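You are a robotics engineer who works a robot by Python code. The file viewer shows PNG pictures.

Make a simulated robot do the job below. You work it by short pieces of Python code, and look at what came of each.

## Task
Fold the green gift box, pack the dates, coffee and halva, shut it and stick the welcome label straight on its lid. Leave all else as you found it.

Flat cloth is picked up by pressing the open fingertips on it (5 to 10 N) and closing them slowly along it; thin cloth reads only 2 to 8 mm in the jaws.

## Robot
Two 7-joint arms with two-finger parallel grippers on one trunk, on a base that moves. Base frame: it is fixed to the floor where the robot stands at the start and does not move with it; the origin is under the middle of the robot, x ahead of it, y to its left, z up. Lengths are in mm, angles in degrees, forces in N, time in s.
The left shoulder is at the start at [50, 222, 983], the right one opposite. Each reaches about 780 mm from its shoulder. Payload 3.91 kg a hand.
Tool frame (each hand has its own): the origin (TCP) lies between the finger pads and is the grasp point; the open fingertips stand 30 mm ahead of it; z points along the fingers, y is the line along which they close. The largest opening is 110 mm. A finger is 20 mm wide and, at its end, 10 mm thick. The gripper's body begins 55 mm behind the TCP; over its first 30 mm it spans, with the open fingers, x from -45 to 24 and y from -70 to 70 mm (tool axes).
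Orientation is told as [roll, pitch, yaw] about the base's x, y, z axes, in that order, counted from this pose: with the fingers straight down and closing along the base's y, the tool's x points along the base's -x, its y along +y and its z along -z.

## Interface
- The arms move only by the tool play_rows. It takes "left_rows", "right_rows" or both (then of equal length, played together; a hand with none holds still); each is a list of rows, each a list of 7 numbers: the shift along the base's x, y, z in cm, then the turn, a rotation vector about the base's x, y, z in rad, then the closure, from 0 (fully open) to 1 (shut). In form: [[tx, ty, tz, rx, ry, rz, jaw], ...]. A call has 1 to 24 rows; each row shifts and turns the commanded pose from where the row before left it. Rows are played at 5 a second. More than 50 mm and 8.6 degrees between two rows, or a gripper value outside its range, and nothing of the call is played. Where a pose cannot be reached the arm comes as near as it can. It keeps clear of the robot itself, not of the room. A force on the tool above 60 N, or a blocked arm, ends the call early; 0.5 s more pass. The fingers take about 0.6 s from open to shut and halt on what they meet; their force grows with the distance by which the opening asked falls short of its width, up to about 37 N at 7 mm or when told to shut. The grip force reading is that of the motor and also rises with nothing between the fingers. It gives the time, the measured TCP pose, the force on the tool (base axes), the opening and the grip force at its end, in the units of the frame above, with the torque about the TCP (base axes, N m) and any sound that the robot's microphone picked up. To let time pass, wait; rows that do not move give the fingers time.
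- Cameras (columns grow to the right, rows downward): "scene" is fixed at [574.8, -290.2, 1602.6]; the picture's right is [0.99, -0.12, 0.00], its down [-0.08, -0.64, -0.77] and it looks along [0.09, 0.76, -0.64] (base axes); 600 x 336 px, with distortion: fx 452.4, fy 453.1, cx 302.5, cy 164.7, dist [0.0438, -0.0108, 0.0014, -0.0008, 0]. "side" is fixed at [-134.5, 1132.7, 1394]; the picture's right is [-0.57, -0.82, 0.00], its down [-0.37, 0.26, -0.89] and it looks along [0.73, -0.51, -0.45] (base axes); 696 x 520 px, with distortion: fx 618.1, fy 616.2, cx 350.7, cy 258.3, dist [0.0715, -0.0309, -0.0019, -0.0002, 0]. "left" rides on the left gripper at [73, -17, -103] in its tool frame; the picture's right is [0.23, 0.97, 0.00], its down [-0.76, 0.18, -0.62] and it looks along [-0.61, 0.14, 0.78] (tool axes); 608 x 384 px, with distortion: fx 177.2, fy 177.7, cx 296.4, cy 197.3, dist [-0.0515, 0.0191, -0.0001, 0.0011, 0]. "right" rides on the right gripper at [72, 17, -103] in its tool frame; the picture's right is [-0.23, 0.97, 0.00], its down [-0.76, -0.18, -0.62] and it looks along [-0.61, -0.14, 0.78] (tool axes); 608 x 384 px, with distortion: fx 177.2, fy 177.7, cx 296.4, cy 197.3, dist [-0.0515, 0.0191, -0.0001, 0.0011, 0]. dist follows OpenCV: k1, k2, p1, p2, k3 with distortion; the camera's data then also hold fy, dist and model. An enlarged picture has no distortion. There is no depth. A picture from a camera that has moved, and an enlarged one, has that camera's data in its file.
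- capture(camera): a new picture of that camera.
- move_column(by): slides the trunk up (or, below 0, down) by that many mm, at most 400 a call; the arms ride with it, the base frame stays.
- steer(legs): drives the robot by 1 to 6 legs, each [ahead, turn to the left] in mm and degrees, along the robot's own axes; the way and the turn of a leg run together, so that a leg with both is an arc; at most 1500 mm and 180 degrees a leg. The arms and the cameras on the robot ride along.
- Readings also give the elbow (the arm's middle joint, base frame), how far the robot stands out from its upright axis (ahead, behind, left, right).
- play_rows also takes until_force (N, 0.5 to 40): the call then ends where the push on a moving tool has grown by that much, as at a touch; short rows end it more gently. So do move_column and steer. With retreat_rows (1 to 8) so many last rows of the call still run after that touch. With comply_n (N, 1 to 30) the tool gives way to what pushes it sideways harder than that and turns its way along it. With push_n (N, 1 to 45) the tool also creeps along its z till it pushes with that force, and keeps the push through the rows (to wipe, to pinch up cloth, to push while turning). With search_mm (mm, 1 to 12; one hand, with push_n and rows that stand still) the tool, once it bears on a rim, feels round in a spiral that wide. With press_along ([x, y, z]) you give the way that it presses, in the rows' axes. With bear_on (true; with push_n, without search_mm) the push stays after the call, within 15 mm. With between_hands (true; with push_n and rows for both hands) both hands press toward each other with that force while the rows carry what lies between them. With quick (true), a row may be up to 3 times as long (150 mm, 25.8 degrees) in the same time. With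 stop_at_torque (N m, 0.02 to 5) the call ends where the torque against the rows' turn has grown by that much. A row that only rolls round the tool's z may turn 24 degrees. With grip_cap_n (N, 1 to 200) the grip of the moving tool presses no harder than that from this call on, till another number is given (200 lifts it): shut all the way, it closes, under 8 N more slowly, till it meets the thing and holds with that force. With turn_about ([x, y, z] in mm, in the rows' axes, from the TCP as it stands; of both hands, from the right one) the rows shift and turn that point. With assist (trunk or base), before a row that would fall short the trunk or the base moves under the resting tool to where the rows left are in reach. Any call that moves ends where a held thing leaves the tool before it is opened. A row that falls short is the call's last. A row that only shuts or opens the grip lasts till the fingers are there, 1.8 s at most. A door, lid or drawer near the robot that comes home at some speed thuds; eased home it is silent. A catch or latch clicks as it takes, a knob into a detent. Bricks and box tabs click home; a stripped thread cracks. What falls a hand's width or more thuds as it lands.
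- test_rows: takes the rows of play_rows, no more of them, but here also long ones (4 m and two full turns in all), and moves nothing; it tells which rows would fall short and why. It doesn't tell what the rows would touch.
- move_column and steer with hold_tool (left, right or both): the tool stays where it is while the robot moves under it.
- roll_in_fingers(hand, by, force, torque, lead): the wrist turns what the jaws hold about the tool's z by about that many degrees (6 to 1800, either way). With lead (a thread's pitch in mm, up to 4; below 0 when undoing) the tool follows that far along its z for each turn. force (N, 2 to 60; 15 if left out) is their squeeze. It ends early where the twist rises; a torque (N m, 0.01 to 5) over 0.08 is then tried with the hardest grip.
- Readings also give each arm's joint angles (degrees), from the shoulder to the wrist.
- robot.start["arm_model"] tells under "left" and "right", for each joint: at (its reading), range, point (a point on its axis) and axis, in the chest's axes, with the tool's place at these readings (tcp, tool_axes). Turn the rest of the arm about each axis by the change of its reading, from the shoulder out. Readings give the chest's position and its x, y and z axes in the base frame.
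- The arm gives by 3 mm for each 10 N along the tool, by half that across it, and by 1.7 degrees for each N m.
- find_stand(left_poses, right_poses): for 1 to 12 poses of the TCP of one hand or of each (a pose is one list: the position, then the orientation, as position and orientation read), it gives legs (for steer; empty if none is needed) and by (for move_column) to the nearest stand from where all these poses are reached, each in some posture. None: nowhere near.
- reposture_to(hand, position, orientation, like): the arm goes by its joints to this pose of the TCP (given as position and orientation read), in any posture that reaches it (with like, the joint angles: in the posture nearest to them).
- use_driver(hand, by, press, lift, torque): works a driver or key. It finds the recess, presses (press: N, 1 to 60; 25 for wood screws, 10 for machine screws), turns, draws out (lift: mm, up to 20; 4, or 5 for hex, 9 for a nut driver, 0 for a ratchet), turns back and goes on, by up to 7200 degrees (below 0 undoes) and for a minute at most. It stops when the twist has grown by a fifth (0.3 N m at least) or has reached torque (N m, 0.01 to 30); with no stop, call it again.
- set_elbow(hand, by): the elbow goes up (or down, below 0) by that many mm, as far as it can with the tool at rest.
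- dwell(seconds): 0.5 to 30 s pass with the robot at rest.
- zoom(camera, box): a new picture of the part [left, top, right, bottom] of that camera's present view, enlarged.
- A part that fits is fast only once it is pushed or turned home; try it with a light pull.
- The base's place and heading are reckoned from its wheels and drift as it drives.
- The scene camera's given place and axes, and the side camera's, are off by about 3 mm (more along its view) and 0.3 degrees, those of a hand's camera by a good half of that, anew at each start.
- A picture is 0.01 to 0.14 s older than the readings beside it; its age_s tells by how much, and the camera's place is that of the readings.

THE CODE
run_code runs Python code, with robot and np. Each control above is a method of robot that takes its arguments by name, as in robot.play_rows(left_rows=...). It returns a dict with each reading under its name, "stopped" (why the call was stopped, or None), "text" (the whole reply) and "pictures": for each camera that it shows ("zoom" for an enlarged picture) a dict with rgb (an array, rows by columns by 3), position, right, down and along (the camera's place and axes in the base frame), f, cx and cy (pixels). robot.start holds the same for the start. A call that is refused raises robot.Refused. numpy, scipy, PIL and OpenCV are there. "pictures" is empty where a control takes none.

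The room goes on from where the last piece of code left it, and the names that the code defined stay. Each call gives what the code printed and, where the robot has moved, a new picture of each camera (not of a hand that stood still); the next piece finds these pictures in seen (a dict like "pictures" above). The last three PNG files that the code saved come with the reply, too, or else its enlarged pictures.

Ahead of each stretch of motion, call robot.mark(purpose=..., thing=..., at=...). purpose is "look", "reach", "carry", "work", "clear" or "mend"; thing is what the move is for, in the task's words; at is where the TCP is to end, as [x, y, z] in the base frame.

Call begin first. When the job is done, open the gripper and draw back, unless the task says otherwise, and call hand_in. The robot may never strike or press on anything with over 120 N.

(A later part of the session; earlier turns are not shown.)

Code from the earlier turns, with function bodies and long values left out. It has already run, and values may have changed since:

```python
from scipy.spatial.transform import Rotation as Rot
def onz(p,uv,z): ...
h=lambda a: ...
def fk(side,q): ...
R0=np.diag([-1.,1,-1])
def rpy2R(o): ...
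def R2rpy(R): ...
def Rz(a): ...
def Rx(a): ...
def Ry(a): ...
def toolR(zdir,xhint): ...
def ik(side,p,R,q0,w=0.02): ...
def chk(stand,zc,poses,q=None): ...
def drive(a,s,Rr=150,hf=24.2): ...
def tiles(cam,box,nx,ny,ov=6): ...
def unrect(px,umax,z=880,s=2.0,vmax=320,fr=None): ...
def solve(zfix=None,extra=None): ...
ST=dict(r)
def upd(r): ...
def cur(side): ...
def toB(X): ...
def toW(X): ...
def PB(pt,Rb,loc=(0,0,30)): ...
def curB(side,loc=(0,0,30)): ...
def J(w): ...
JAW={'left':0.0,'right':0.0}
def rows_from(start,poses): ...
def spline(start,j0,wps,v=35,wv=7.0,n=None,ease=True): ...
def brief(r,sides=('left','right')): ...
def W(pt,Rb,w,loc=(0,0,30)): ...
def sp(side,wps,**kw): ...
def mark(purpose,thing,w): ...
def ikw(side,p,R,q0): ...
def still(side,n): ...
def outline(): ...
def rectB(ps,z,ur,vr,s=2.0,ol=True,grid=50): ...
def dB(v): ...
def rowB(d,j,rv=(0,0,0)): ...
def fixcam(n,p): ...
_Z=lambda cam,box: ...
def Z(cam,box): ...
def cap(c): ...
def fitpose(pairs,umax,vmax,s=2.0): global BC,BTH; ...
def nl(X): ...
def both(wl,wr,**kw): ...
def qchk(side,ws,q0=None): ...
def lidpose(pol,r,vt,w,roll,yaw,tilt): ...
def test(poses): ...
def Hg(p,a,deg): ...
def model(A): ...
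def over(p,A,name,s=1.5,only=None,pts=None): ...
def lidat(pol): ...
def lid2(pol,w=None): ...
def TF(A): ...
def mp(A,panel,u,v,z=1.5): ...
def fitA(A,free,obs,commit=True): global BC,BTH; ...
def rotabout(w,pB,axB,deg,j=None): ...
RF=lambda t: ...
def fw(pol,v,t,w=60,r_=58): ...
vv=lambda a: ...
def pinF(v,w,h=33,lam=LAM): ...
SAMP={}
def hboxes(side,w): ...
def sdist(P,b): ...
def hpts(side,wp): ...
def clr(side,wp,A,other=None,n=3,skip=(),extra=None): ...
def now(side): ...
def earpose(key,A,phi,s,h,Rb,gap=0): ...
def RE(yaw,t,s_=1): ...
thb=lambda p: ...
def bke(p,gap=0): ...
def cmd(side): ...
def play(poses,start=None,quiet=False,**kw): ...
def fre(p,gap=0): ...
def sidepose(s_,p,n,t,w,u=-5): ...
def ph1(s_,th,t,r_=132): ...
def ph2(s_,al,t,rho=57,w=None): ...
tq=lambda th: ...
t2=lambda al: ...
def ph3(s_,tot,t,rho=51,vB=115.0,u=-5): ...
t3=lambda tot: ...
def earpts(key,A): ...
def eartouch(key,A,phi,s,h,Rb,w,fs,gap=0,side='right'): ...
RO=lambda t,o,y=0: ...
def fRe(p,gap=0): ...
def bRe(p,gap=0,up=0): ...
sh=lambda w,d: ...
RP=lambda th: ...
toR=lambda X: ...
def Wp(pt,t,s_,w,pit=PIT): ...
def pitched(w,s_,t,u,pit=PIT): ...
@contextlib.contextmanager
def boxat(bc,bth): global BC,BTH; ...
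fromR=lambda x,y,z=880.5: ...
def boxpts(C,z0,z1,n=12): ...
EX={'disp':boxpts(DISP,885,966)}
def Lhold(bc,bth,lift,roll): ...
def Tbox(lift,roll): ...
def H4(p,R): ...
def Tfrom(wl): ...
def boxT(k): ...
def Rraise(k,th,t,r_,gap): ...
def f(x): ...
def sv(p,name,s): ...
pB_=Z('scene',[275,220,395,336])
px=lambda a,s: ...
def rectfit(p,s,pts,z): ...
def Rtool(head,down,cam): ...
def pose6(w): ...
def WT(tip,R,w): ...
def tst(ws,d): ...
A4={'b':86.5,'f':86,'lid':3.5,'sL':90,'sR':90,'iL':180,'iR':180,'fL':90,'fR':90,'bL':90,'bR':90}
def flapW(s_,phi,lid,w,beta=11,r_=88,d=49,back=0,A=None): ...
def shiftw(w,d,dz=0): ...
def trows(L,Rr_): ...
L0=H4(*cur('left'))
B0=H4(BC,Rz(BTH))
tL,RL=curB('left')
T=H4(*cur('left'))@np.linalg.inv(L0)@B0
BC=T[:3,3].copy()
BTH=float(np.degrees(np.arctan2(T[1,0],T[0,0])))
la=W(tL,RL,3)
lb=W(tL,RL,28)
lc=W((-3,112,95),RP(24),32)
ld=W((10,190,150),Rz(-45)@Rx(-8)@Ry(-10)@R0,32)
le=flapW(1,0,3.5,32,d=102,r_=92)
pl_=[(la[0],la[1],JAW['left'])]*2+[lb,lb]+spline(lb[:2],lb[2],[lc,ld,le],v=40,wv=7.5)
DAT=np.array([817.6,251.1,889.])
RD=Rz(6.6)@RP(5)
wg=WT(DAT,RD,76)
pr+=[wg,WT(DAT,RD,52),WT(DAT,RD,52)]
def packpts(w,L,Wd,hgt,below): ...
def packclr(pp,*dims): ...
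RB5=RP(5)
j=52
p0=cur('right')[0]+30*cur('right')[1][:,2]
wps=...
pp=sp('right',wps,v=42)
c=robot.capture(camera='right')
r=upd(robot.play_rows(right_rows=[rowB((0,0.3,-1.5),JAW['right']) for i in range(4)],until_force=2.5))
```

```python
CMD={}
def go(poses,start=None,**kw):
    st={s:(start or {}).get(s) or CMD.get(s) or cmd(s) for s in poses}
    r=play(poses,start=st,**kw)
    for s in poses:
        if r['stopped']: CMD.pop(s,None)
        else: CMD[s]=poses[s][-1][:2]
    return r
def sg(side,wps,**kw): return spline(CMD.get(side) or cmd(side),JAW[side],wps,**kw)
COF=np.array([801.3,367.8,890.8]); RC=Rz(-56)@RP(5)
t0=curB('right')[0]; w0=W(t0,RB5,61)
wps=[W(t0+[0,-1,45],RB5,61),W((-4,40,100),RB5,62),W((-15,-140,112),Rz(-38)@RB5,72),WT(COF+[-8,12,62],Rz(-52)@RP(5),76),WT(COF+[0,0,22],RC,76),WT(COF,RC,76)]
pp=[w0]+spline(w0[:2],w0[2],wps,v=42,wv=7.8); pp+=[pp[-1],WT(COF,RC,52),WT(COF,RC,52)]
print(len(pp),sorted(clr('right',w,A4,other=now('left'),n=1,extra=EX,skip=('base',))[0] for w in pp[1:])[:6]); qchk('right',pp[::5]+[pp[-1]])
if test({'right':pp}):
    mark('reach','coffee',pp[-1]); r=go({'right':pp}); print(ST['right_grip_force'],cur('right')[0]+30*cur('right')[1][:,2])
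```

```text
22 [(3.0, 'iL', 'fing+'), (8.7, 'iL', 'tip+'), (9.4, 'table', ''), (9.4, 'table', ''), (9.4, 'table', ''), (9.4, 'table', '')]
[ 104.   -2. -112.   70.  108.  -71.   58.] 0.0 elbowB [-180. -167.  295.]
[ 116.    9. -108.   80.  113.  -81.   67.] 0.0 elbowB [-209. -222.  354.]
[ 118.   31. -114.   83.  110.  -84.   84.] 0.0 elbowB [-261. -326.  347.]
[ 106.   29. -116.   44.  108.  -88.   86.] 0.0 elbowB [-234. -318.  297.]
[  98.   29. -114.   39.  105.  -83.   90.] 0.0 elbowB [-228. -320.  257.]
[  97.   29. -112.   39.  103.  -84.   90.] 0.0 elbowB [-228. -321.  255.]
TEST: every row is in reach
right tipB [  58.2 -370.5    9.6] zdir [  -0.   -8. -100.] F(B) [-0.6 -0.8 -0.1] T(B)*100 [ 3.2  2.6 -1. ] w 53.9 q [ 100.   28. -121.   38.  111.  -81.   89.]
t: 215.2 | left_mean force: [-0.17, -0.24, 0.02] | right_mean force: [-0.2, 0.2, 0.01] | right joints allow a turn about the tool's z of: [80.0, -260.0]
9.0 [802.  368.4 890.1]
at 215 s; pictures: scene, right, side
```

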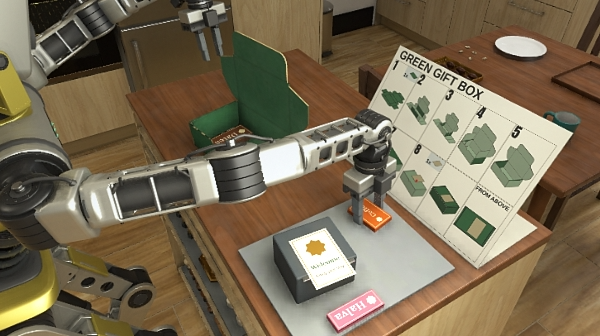

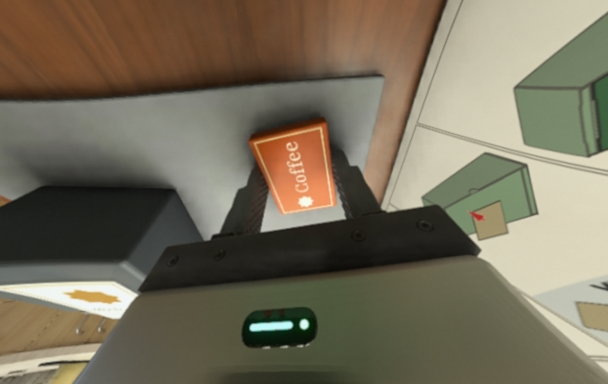

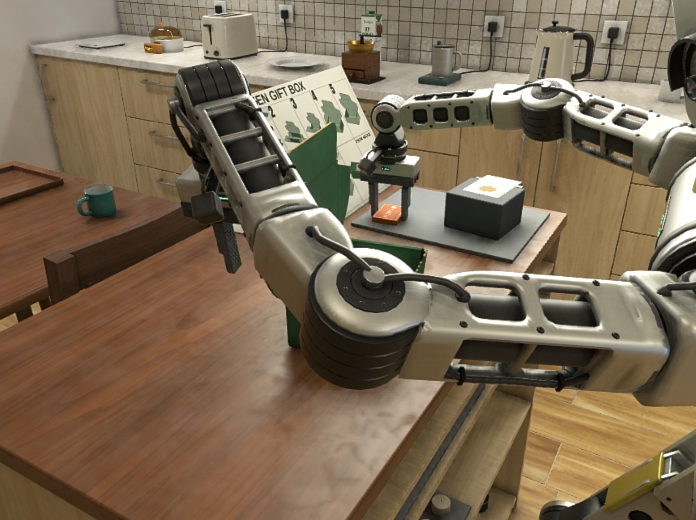

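```python
p0=CMD['right'][0]+30*CMD['right'][1][:,2]; j=52
wps=[WT(p0+[0,2,45],RC,j),W((20,-290,104),Rz(-72)@RB5,j),W((-18,-150,112),Rz(-30)@RB5,j),W((0,-30,98),Rz(-2)@RB5,j),W((6,-10.5,60),RB5,j),W((6,-10.5,11),RB5,j)]
pp=sg('right',wps,v=42,wv=7.8); print(len(pp),packclr(pp,80,55,13,4)); print(min(clr('right',w,A4,other=now('left'),n=1,extra=EX,skip=('base',))[0] for w in pp[1:-1]))
if test({'right':pp}):
    wf=W((6,-10.5,3),RB5,j); mark('carry','coffee',wf); r=go({'right':pp})
    r=go({'right':[W((6,-10.5,z),RB5,j) for z in(7.5,5,3,1.5,0)]},until_force=2.5)
```

```text
18 [86, 86, 78, 68, 68, 77, 78, 64, 46, 34, 32, 31, 28, 36, 34, 29, 28, 26]
(29.3, 'iR', 'tip-')
TEST: every row is in reach
right tipB [  6.8 -10.4   9.5] zdir [   9.    0. -100.] F(B) [ 0.8  0.2 -0.2] T(B)*100 [ 1.  3. -1.] w 53.9 q [ 105.    9. -112.   79.  104.  -72.   56.]
t: 219.3 | right joints allow a turn about the tool's z of: [120.0, -230.0]
right tipB [ 5.6 -9.8  7.8] zdir [   9.    0. -100.] F(B) [ 0.4 -0.  -0.4] T(B)*100 [0. 0. 0.] w 53.9 q [ 104.    9. -112.   79.  104.  -72.   56.]
t: 220.3 | right joints allow a turn about the tool's z of: [120.0, -230.0] | stopped in row 3 (right hand): the force on the tool changed by as much as was asked; the commanded pose now lies on the row's line, as far along as the tool got
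at 220 s; pictures: scene, right, side
```

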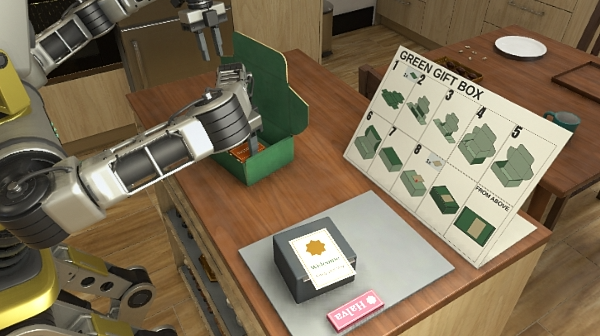

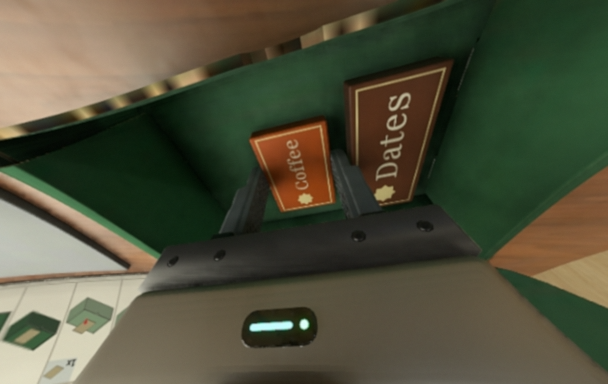

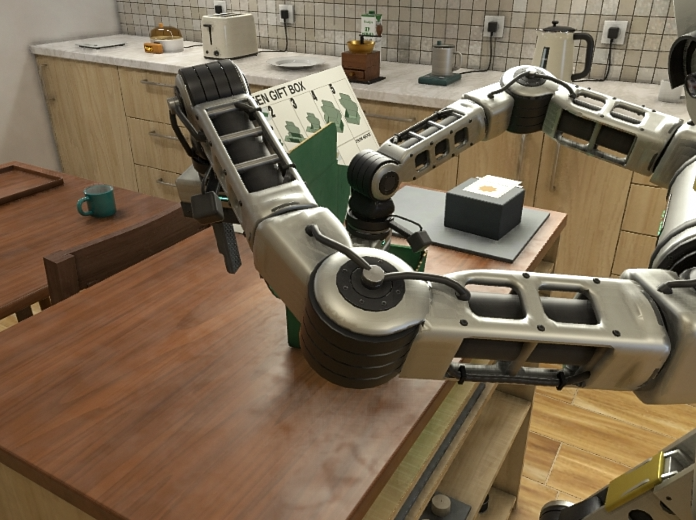

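```python
LAB4=np.array([onz(pB_,px(a,2.4),964)[:2] for a in [(398,148),(654,54),(868,369),(592,481)]])
EX['label']=boxpts(LAB4,963.5,964.5,n=25)
HAL=np.array([723.2,141.8,891.]); RH=Rz(24.3)@RO(0,8)
t0=curB('right')[0]; w0=W(t0+[0,0,-2],RB5,52); w1=W(t0+[0,0,-2],RB5,59)
wps=[W(t0+[0,-2,40],RB5,60),W((-6,-30,100),Rz(8)@RB5,70),W((-60,-260,122),Rz(45)@RP(6),100),WT(HAL+[4,-8,96],RH,110),WT(HAL+[2,-3,40],RH,110),WT(HAL+[0,0,18],RH,110)]
pp=[w0,w1]+spline(w1[:2],w1[2],wps,v=44,wv=7.8)
print(len(pp),sorted(clr('right',w,A4,other=now('left'),n=1,extra=EX,skip=('base',))[0] for w in pp[2:])[:8]); print(clr('right',WT(HAL,RH,110),A4,n=3,extra=EX)); qchk('right',pp[::5]+[pp[-1]])
if test({'right':pp}):
    mark('reach','halva',WT(HAL,RH,110)); r=go({'right':pp}); print(cur('right')[0]+30*cur('right')[1][:,2])
    h3=robot.zoom(camera='right',box=[190,60,400,230])['pictures']['zoom']; sv(h3,'/tmp/a.png',2)
```

```text
24 [(26.0, 'label', 'tip+'), (26.4, 'label', 'fing+'), (26.8, 'label', 'tip+'), (28.2, 'table', ''), (28.9, 'label', 'tip+'), (29.1, 'label', 'tip+'), (29.3, 'iR', 'tip-'), (30.2, 'disp', 'tip+')]
[(9.1, 'table', ''), (16.5, 'label', 'body'), (38.6, 'disp', 'bulge')]
[ 103.   10. -110.   79.  103.  -72.   56.] 0.0 elbowB [-190. -228.  293.]
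[ 112.   16. -104.   82.  108.  -82.   45.] 0.0 elbowB [-212. -256.  335.]
[ 114.   43. -103.   95.  107.  -87.    6.] 0.0 elbowB [-294. -372.  321.]
[ 116.   68. -105.   85.  104.  -96.  -51.] 0.0 elbowB [-397. -433.  284.]
[ 115.   71. -108.   63.  103. -100.  -95.] 0.0 elbowB [-410. -438.  276.]
[ 106.   73. -109.   68.  104.  -89.  -94.] 0.0 elbowB [-417. -442.  254.]
TEST: every row is in reach
right tipB [-136.8 -508.2   28.3] zdir [  3.  13. -99.] F(B) [ 0.4 -0.4  0. ] T(B)*100 [-1.2 -1.6  1. ] w 109.2 q [ 104.   73. -106.   68.  103.  -89.  -94.]
t: 225.6 | right joints allow a turn about the tool's z of: [260.0, -70.0]
[725.3 142.3 908.8]
at 226 s; pictures: scene, right, side, a.png
```

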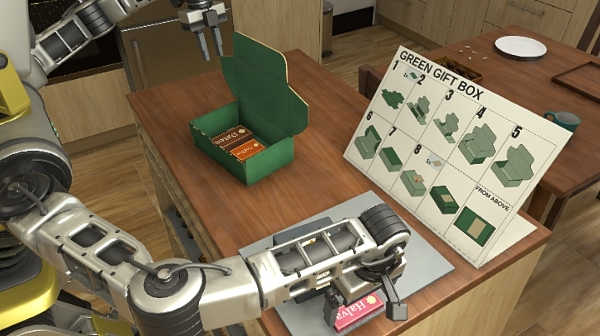

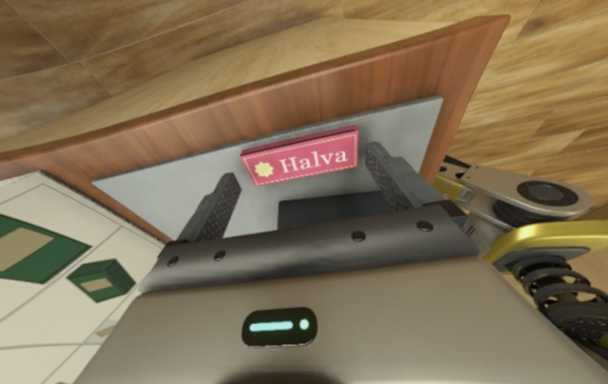

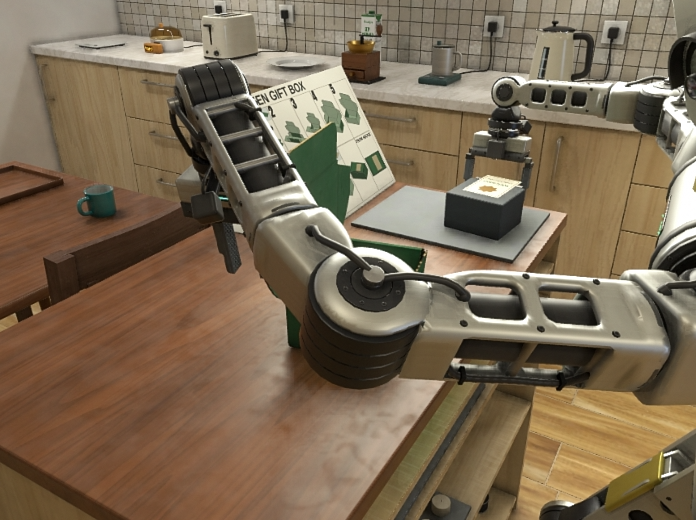

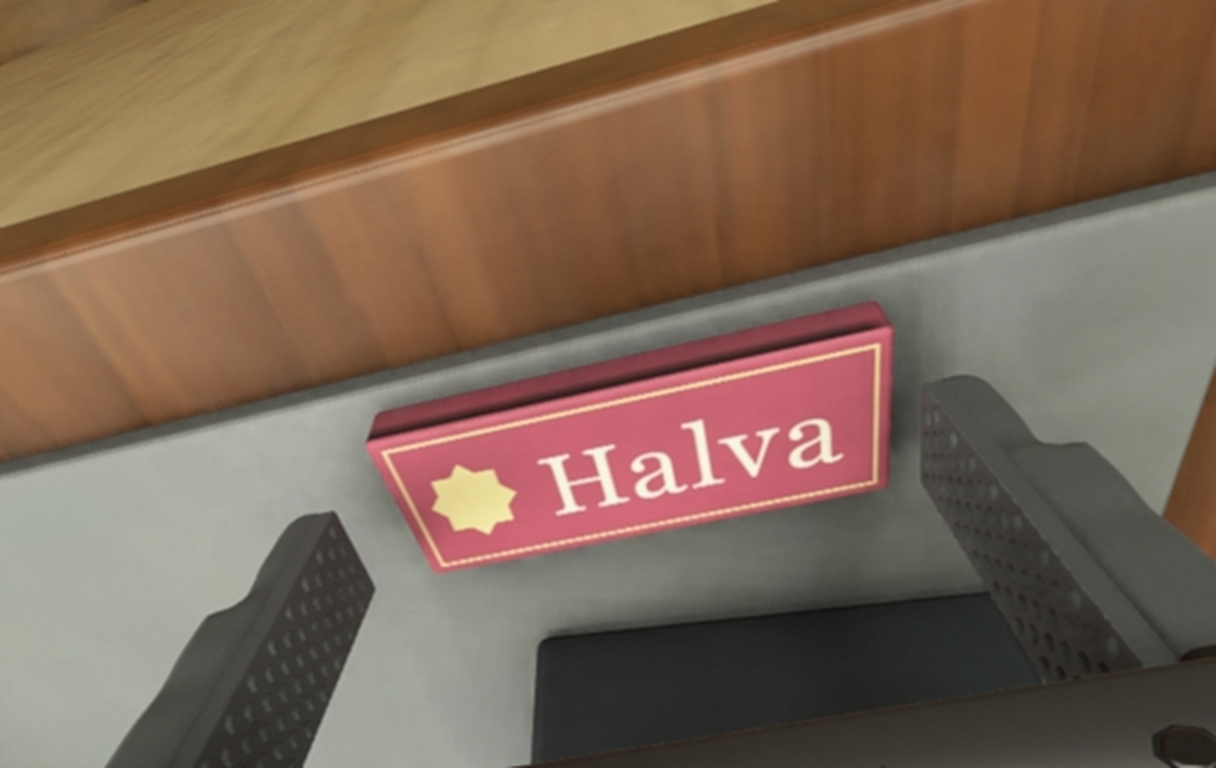

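```python
P=rectfit(h3,2,[(875,483),(443,565),(382,452),(879,345)],900.5)
def rest(side):
    c=robot.capture(camera=side)['pictures'][side]; Rc=np.c_[c['right'],c['down'],c['along']]
    M=MOUNT[side]; R=Rc@M[1].T; u_,_,vt=np.linalg.svd(R); R=u_@vt
    return np.array(c['position'])-R@M[0],R
MOUNT={}
for s,sg_ in(('left',-1),('right',1)):
    al=np.array([-0.61,-0.14*sg_,0.78]); ri=np.array([-0.23*sg_,0.97,0]); al/=np.linalg.norm(al); ri-=al*(ri@al); ri/=np.linalg.norm(ri)
    MOUNT[s]=(np.array([73 if s=='left' else 72,17*sg_,-103.]),np.c_[ri,np.cross(al,ri),al])
c=robot.capture(camera='left')['pictures']['left']; p,R=cur('left'); print(R.T@(np.array(c['position'])-p)); MOUNT['left']=(R.T@(np.array(c['position'])-p),R.T@np.c_[c['right'],c['down'],c['along']])
pr_,Rr_=rest('right'); print('rest tip',pr_+30*Rr_[:,2],'cmd',CMD['right'][0]+30*CMD['right'][1][:,2])
pc=Z('scene',[180,90,310,195]); over(pc,A4,'/tmp/b.png',s=2,only=['b','sR','dR','f','iL','iR'],pts=[(u,v,19) for u in(-49,61) for v in(30,85.4)]+[(u,v,15) for u in(-34,46) for v in(-37,17)])
```

```text
centre [722.5 141.  900.5] R [ 437. -516.  900.] len 94.7 30.8 head 23.7 -66.0
[  71.9  -16.1 -102.8]
rest tip [727.4 141.3 908.7] cmd [723.2 141.8 909. ]
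at 226 s; pictures: b.png
```

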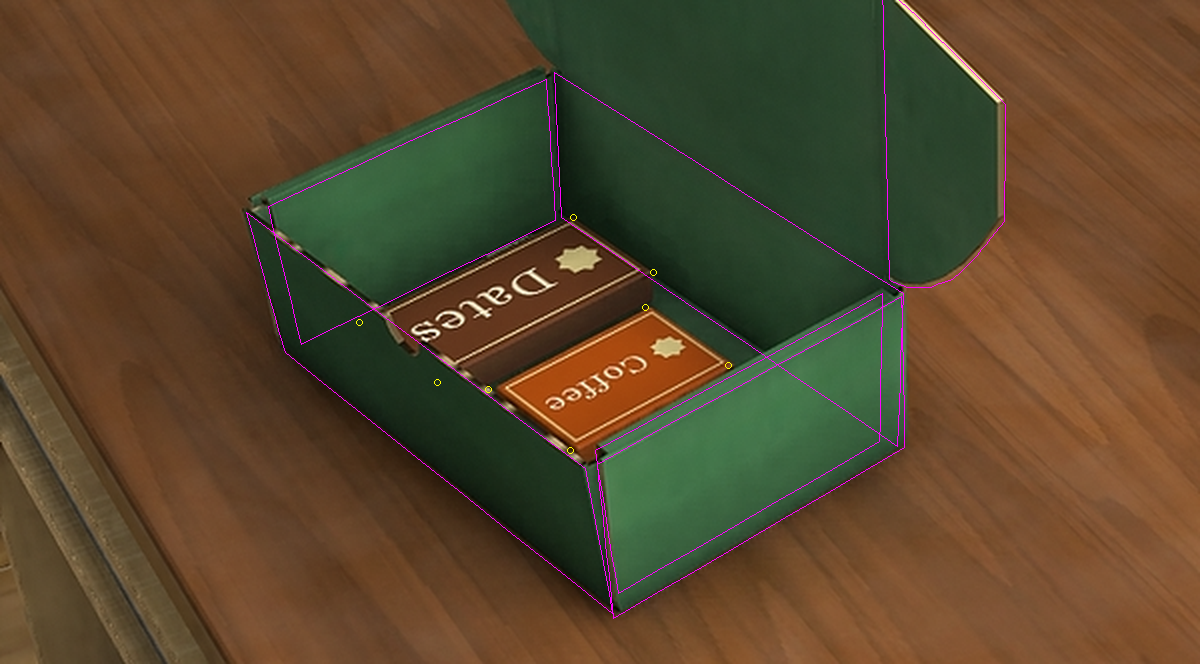

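```python
CMD['right']=cur('right')
HAL=np.array([722.3,141.1,891.3]); wg=WT(HAL,RH,110)
pp=[WT(HAL+[0,0,13],RH,110),WT(HAL+[0,0,4],RH,110),wg,wg,WT(HAL,RH,96),WT(HAL,RH,96)]
r=go({'right':pp}); print(ST['right_grip_force'],cur('right')[0]+30*cur('right')[1][:,2])
j=96; RH2=RO(0,8)
wps=[WT(HAL+[3,-6,45],RH,j),WT(HAL+[3,-6,96],RH,j),WT(HAL+[-45,90,116],RH,j),W((-35,-220,120),Rz(-6)@RH2,j),W((-4,-80,104),RH2,j),W((-2,-65,60),RH2,j),W((-2,-65,13),RH2,j)]
pp=sg('right',wps,v=42,wv=7.8)
def packclr2(pp,L,Wd,hgt,below):
    from scipy.spatial import cKDTree
    T=TF(A4); S=np.vstack([(S_@T[k].T)[:,:3] for k,S_ in SAMP.items() if k!='base'])@Rz(BTH).T+BC; t=cKDTree(np.vstack([S,EX['disp'],EX['label']]))
    return [round(float(t.query(packpts(w,L,Wd,hgt,below))[0].min())) for w in pp]
print(packclr2(pp,35,100,15,5)); print(sorted(clr('right',w,A4,other=now('left'),n=1,extra=EX,skip=('base',))[0] for w in pp)[:6])
```

```text
right tipB [-139.9 -508.3   11.6] zdir [  3.  13. -99.] F(B) [ 0.5 -0.3  0.7] T(B)*100 [-0.4  2.8  0. ] w 99.4 q [ 103.   74. -109.   69.  104.  -86.  -94.]
t: 227.2 | left_mean force: [-0.02, -0.03, 0.06] | right_mean force: [0.32, 0.31, 0.34] | right joints allow a turn about the tool's z of: [260.0, -70.0]
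14.7 [722.9 140.4 892.1]
[38, 15, 20, 26, 33, 36, 36, 35, 44, 76, 76, 49, 34, 29, 24, 23, 22, 20]
[(8.9, 'f', 'fing+'), (10.7, 'f', 'fing+'), (12.8, 'dR', 'body'), (14.4, 'dR', 'body'), (17.5, 'lid', 'body'), (24.1, 'dR', 'body')]
at 227 s; pictures: scene, right, side
```

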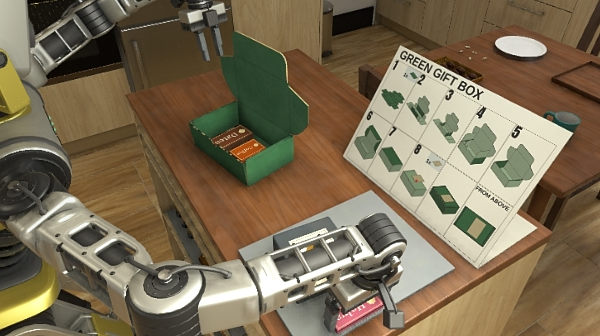

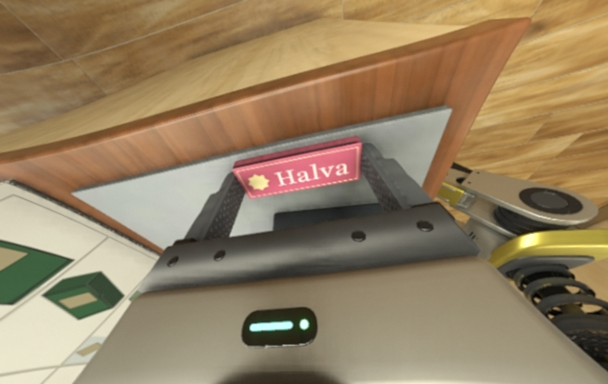

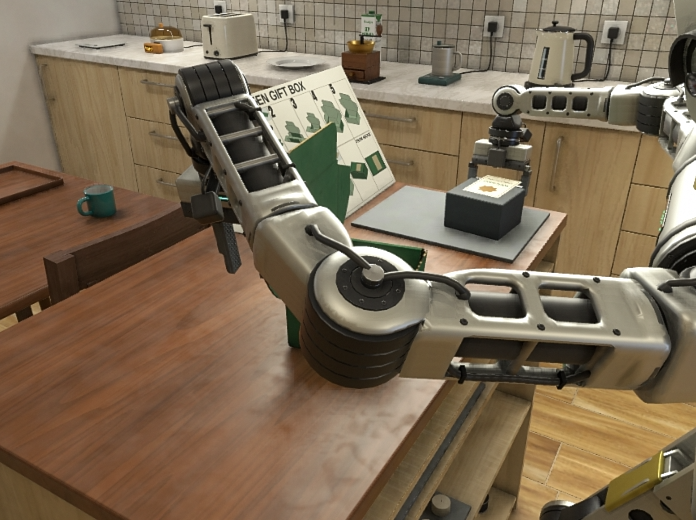

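```python
wps[0]=WT(HAL+[4,-9,40],RH,j); wps[1]=WT(HAL+[4,-9,96],RH,j)
wps[-2]=W((0,-65,60),RH2,j); wps[-1]=W((0,-65,14),RH2,j)
pp=sg('right',wps,v=42,wv=7.8)
if test({'right':pp}):
    wf=W((0,-65,6),RH2,j); mark('carry','halva',wf); r=go({'right':pp})
    r=go({'right':[W((0,-65,z),RH2,j) for z in(10.5,8,6,4.5,3,1.5)]},until_force=2.5)
```

```text
TEST: every row is in reach
right tipB [ -1.9 -63.8  14.9] zdir [ -0.  14. -99.] F(B) [ 0.5 -0.6 -1.6] T(B)*100 [-1.2 -1.6 -2. ] w 99.4 q [  99.   22. -105.   81.  106.  -75.  -45.]
t: 231.5 | right joints allow a turn about the tool's z of: [230.0, -130.0]
right tipB [ -0.4 -65.9   6. ] zdir [ -0.  14. -99.] F(B) [-0.  -1.1  0.6] T(B)*100 [-5.7 -4.5 -1. ] w 99.4 q [  98.   22. -105.   80.  105.  -74.  -45.]
t: 233.2 | right joints allow a turn about the tool's z of: [230.0, -120.0] | stopped in row 6 (right hand): the force on the tool changed by as much as was asked; the commanded pose now lies on the row's line, as far along as the tool got
at 233 s; pictures: scene, right, side
```

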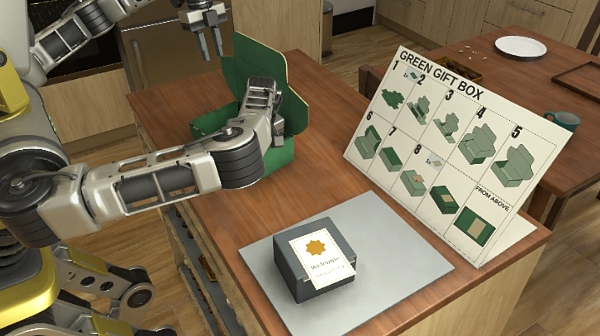

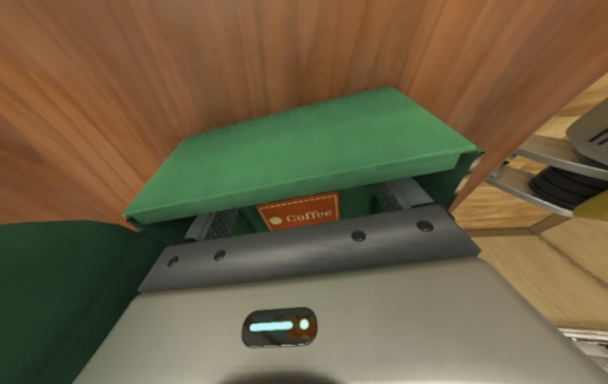

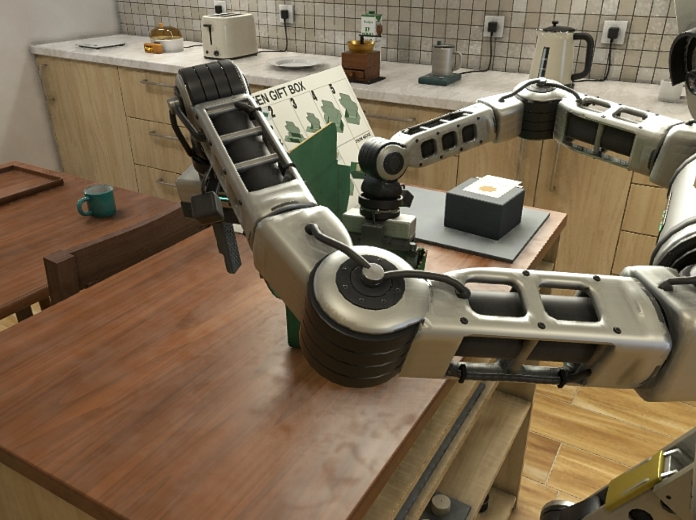

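```python
t0=curB('right')[0]; w0=W(t0,RH2,106)
re_=flapW(-1,0,3.5,32,d=102,r_=92)
wps=[W(t0+[0,0,45],RH2,106),W((-3,-76,96),RH2,100),W((5,-170,145),RO(0,10),50),W((45,-206,163),RO(0,11),32),re_]
pp=[w0]+spline(w0[:2],w0[2],wps,v=42)
print(len(pp),sorted(clr('right',w,A4,other=now('left'),n=1,extra=EX,skip=('base',))[0] for w in pp)[:6]); qchk('right',[re_])
if test({'right':pp}):
    mark('reach','green gift box',re_); r=go({'right':pp})
    pc=Z('scene',[160,10,340,190]); over(pc,A4,'/tmp/b.png',s=2,only=['b','sR','dR','f','lid','iL','tuck','dL'])
    pR=cap('right'); over(pR,A4,'/tmp/a.png',s=2,only=['sR','dR','lid','f','iL'])
    pL=cap('left'); over(pL,A4,'/tmp/c.png',s=2,only=['sL','dL','lid','f','iR'])
```

```text
9 [(4.6, 'table', ''), (6.1, 'lid', 'mount-'), (7.8, 'lid', 'mount-'), (14.5, 'dR', 'body'), (18.0, 'lid', 'body'), (23.9, 'dR', 'fing-')]
[ 107.   15. -100.   31.  114. -100.  -82.] 0.0 elbowB [-205. -257.  320.]
TEST: every row is in reach
right tipB [  76.6 -206.   166.6] zdir [  0.  19. -98.] F(B) [ 0.1 -0.4  0.6] T(B)*100 [ 2.2 -0.4  3. ] w 32.2 q [ 107.   17.  -96.   33.  111. -101.  -80.]
t: 235.5 | right joints allow a turn about the tool's z of: [260.0, -90.0]
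at 236 s; pictures: scene, right, side, b.png, a.png, c.png
```

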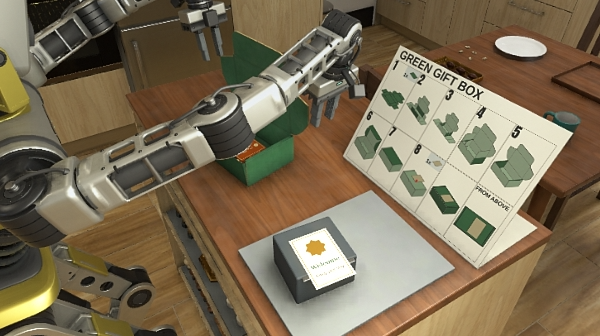

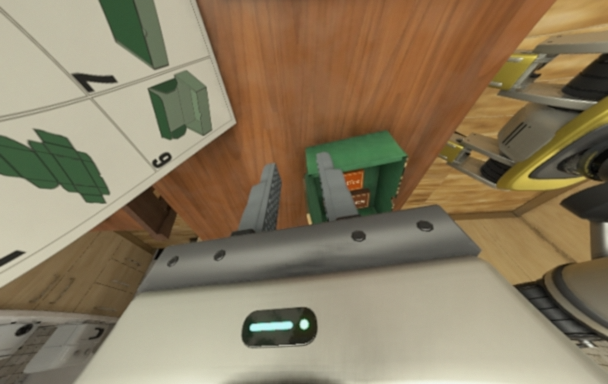

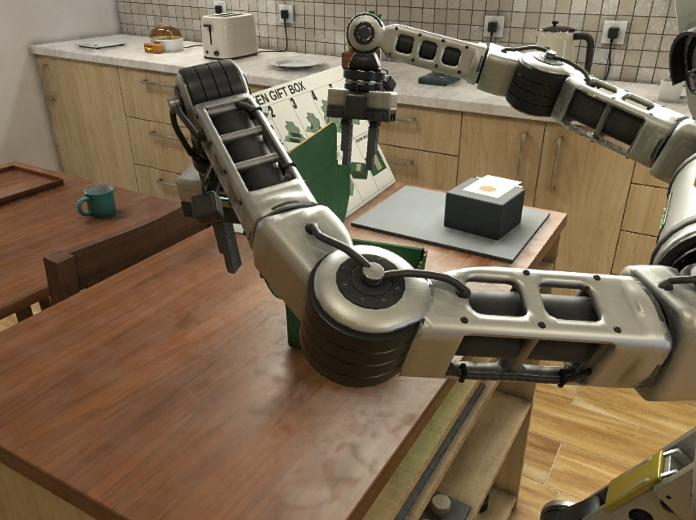

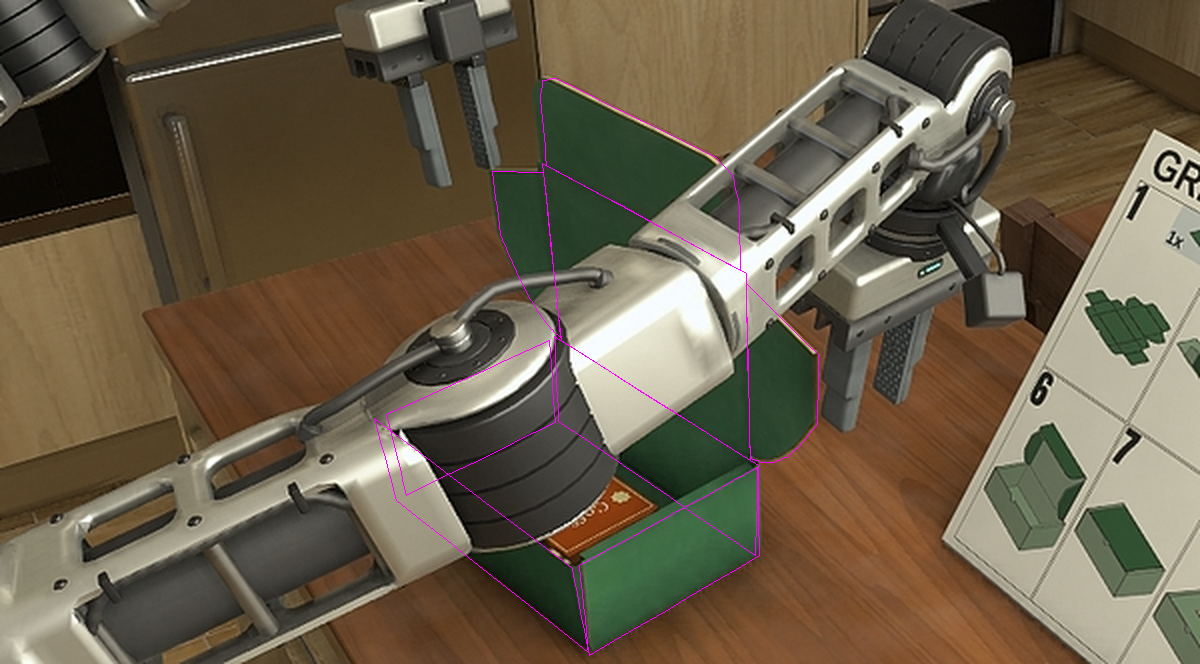

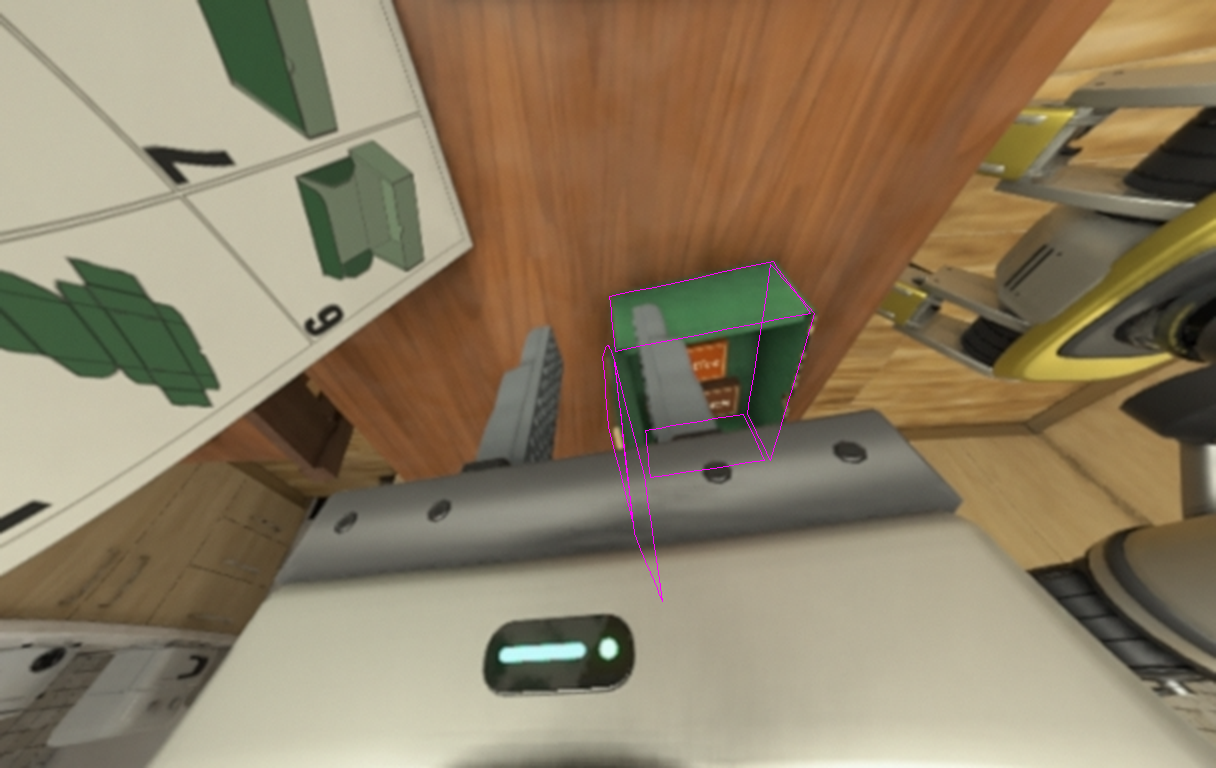

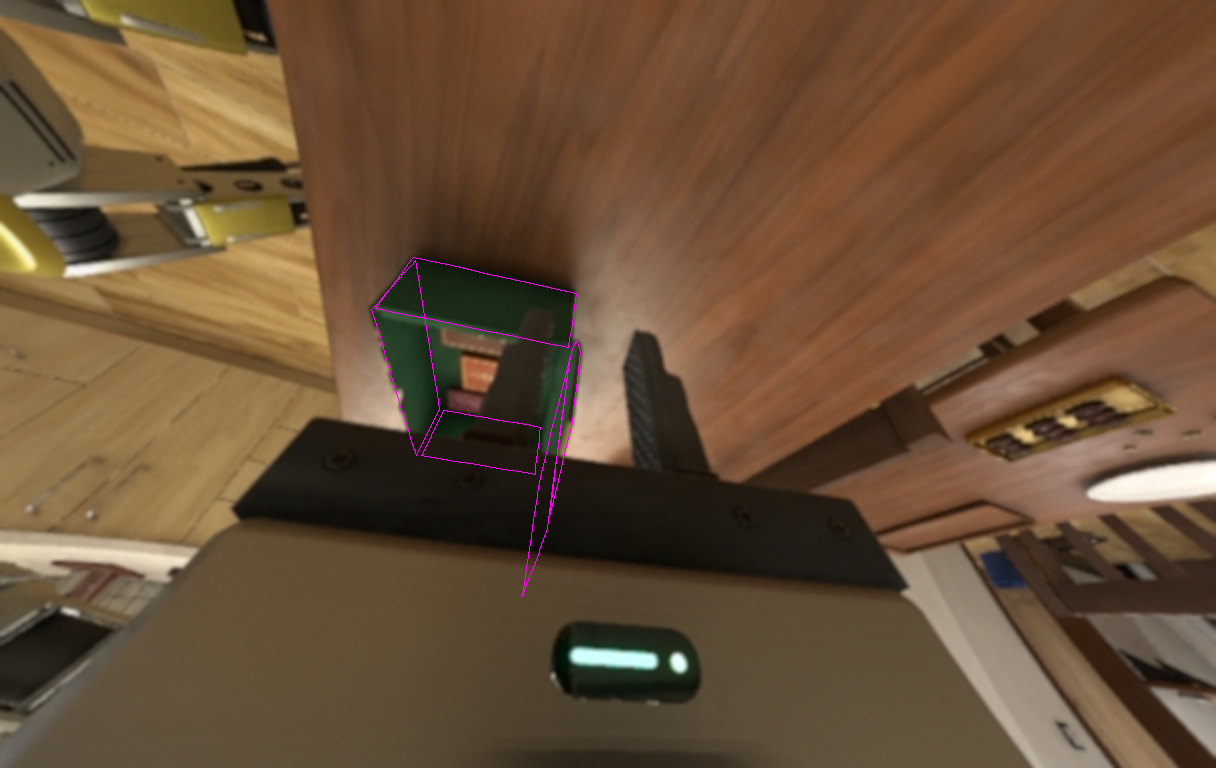

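```python
CMD['right']=(CMD['right'][0]*0.3+cur('right')[0]*0.7,CMD['right'][1]); CMD['left']=cur('left')
def both2(f): return {'left':f(1),'right':f(-1)}
sq=[(0,3.5,32,80,91),(0,3.5,24,58,89),(0,3.5,16,49,88),(0,3.5,8,49,88),(0,3.5,0.8,49,88),(0,3.5,0.8,49,88)]
P=both2(lambda s_:[flapW(s_,a,b,w,d=d,r_=r_) for a,b,w,d,r_ in sq])
fold=[(p,3.5) for p in(4,10,17,24,31,38,45,52,59,66,73,80,87,93,97)]
P2=both2(lambda s_:[flapW(s_,a,b,0.8) for a,b in fold]+[flapW(s_,95,25,0.8),flapW(s_,94,48,0.8)])
if test({s:P[s]+P2[s] for s in P}):
    mark('reach','green gift box',P['right'][-1]); r=go(P); print(ST['left_grip_force'],ST['right_grip_force'])
```

```text
TEST: every row is in reach
left tipB [ 77.  151.3 160.4] zdir [  0. -19. -98.] F(B) [-1.2  1.1  0.1] T(B)*100 [ 0.7 -4.2 -1. ] w 2.0 q [  97.   30.  -72.   69.   95. -105.  -39.]
right tipB [  75.3 -149.7  161.2] zdir [  1.  19. -98.] F(B) [ 0.1 -1.8  0.4] T(B)*100 [ 0.3  7.2 -7. ] w 2.1 q [107.  14. -95.  38. 112. -99. -72.]
t: 237.4 | left_mean force: [-0.26, 0.33, 0.21] | right_mean force: [0.66, -0.12, 0.02] | left joints allow a turn about the tool's z of: [130.0, -210.0] | right joints allow a turn about the tool's z of: [250.0, -100.0]
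36.3 37.7
at 237 s; pictures: scene, right, left, side
```

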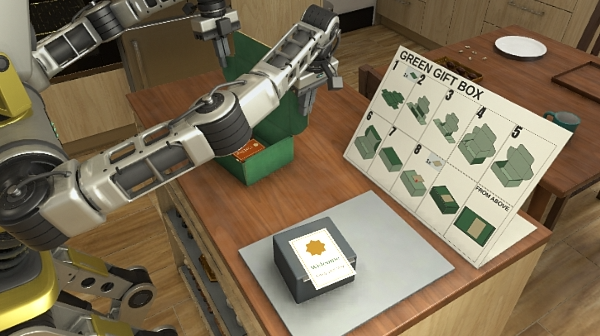

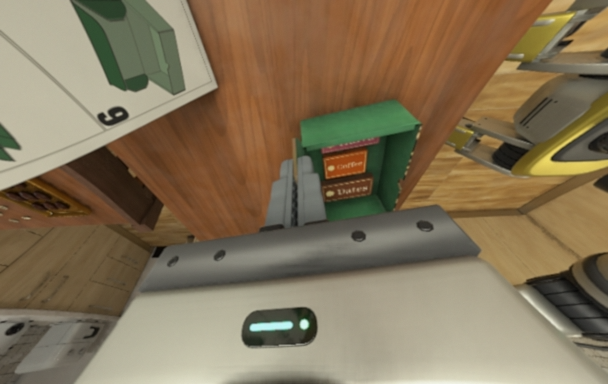

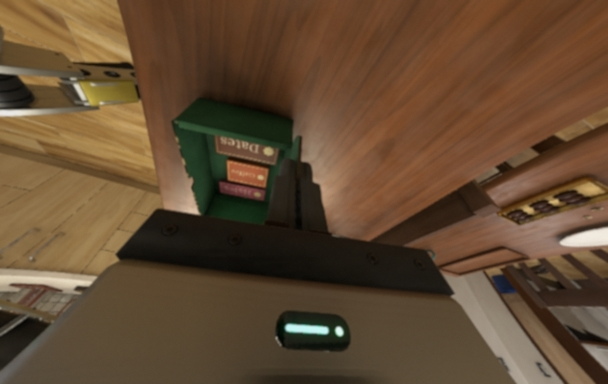

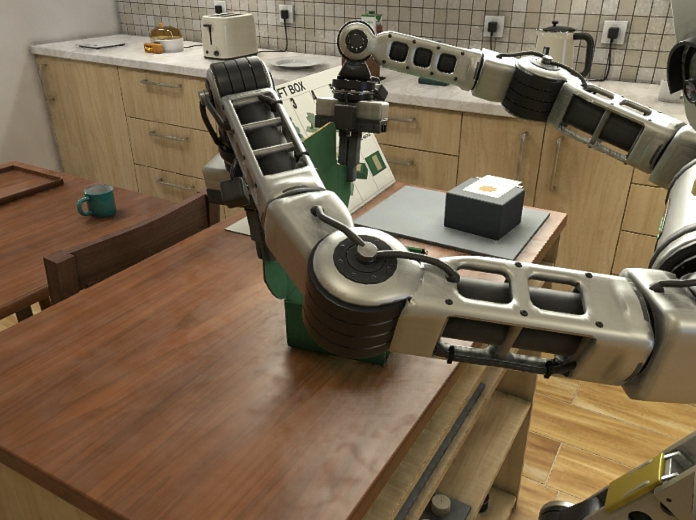

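```python
GR={1:dict(d=49,r_=86.5),-1:dict(d=47.6,r_=87)}
for s,s_ in(('left',1),('right',-1)): CMD[s]=flapW(s_,0,3.5,0.8,**GR[s_])[:2]
P2=both2(lambda s_:[flapW(s_,a,b,0.8,**GR[s_]) for a,b in fold])
mark('work','green gift box',P2['right'][-1]); r=go(P2)
A5={**A4,'dL':97,'dR':97}
pc=Z('scene',[160,10,340,190]); over(pc,A5,'/tmp/b.png',s=2,only=['b','sR','dR','f','lid','iL','tuck','dL'])
pR=cap('right'); over(pR,A5,'/tmp/a.png',s=2,only=['sR','dR','lid','f','iR'])
pL=cap('left'); over(pL,A5,'/tmp/c.png',s=2,only=['sL','dL','lid','f','iL'])
```

```text
left tipB [ 28.3  95.1 163.3] zdir [ 19.   2. -98.] F(B) [-0.   1.1 -0.4] T(B)*100 [2.9 9.  3. ] w 2.0 q [ 104.   25.  -81.   85.   91. -103.   77.]
right tipB [ 27.9 -96.1 161. ] zdir [ 19.  -3. -98.] F(B) [ 0.6 -1.6 -1. ] T(B)*100 [ 5.8 -0.5  1. ] w 2.1 q [ 120.   20. -107.   77.  110.  -84.   51.]
t: 240.9 | left joints allow a turn about the tool's z of: [240.0, -90.0] | right joints allow a turn about the tool's z of: [140.0, -220.0]
at 241 s; pictures: scene, right, left, side, b.png, a.png, c.png
```

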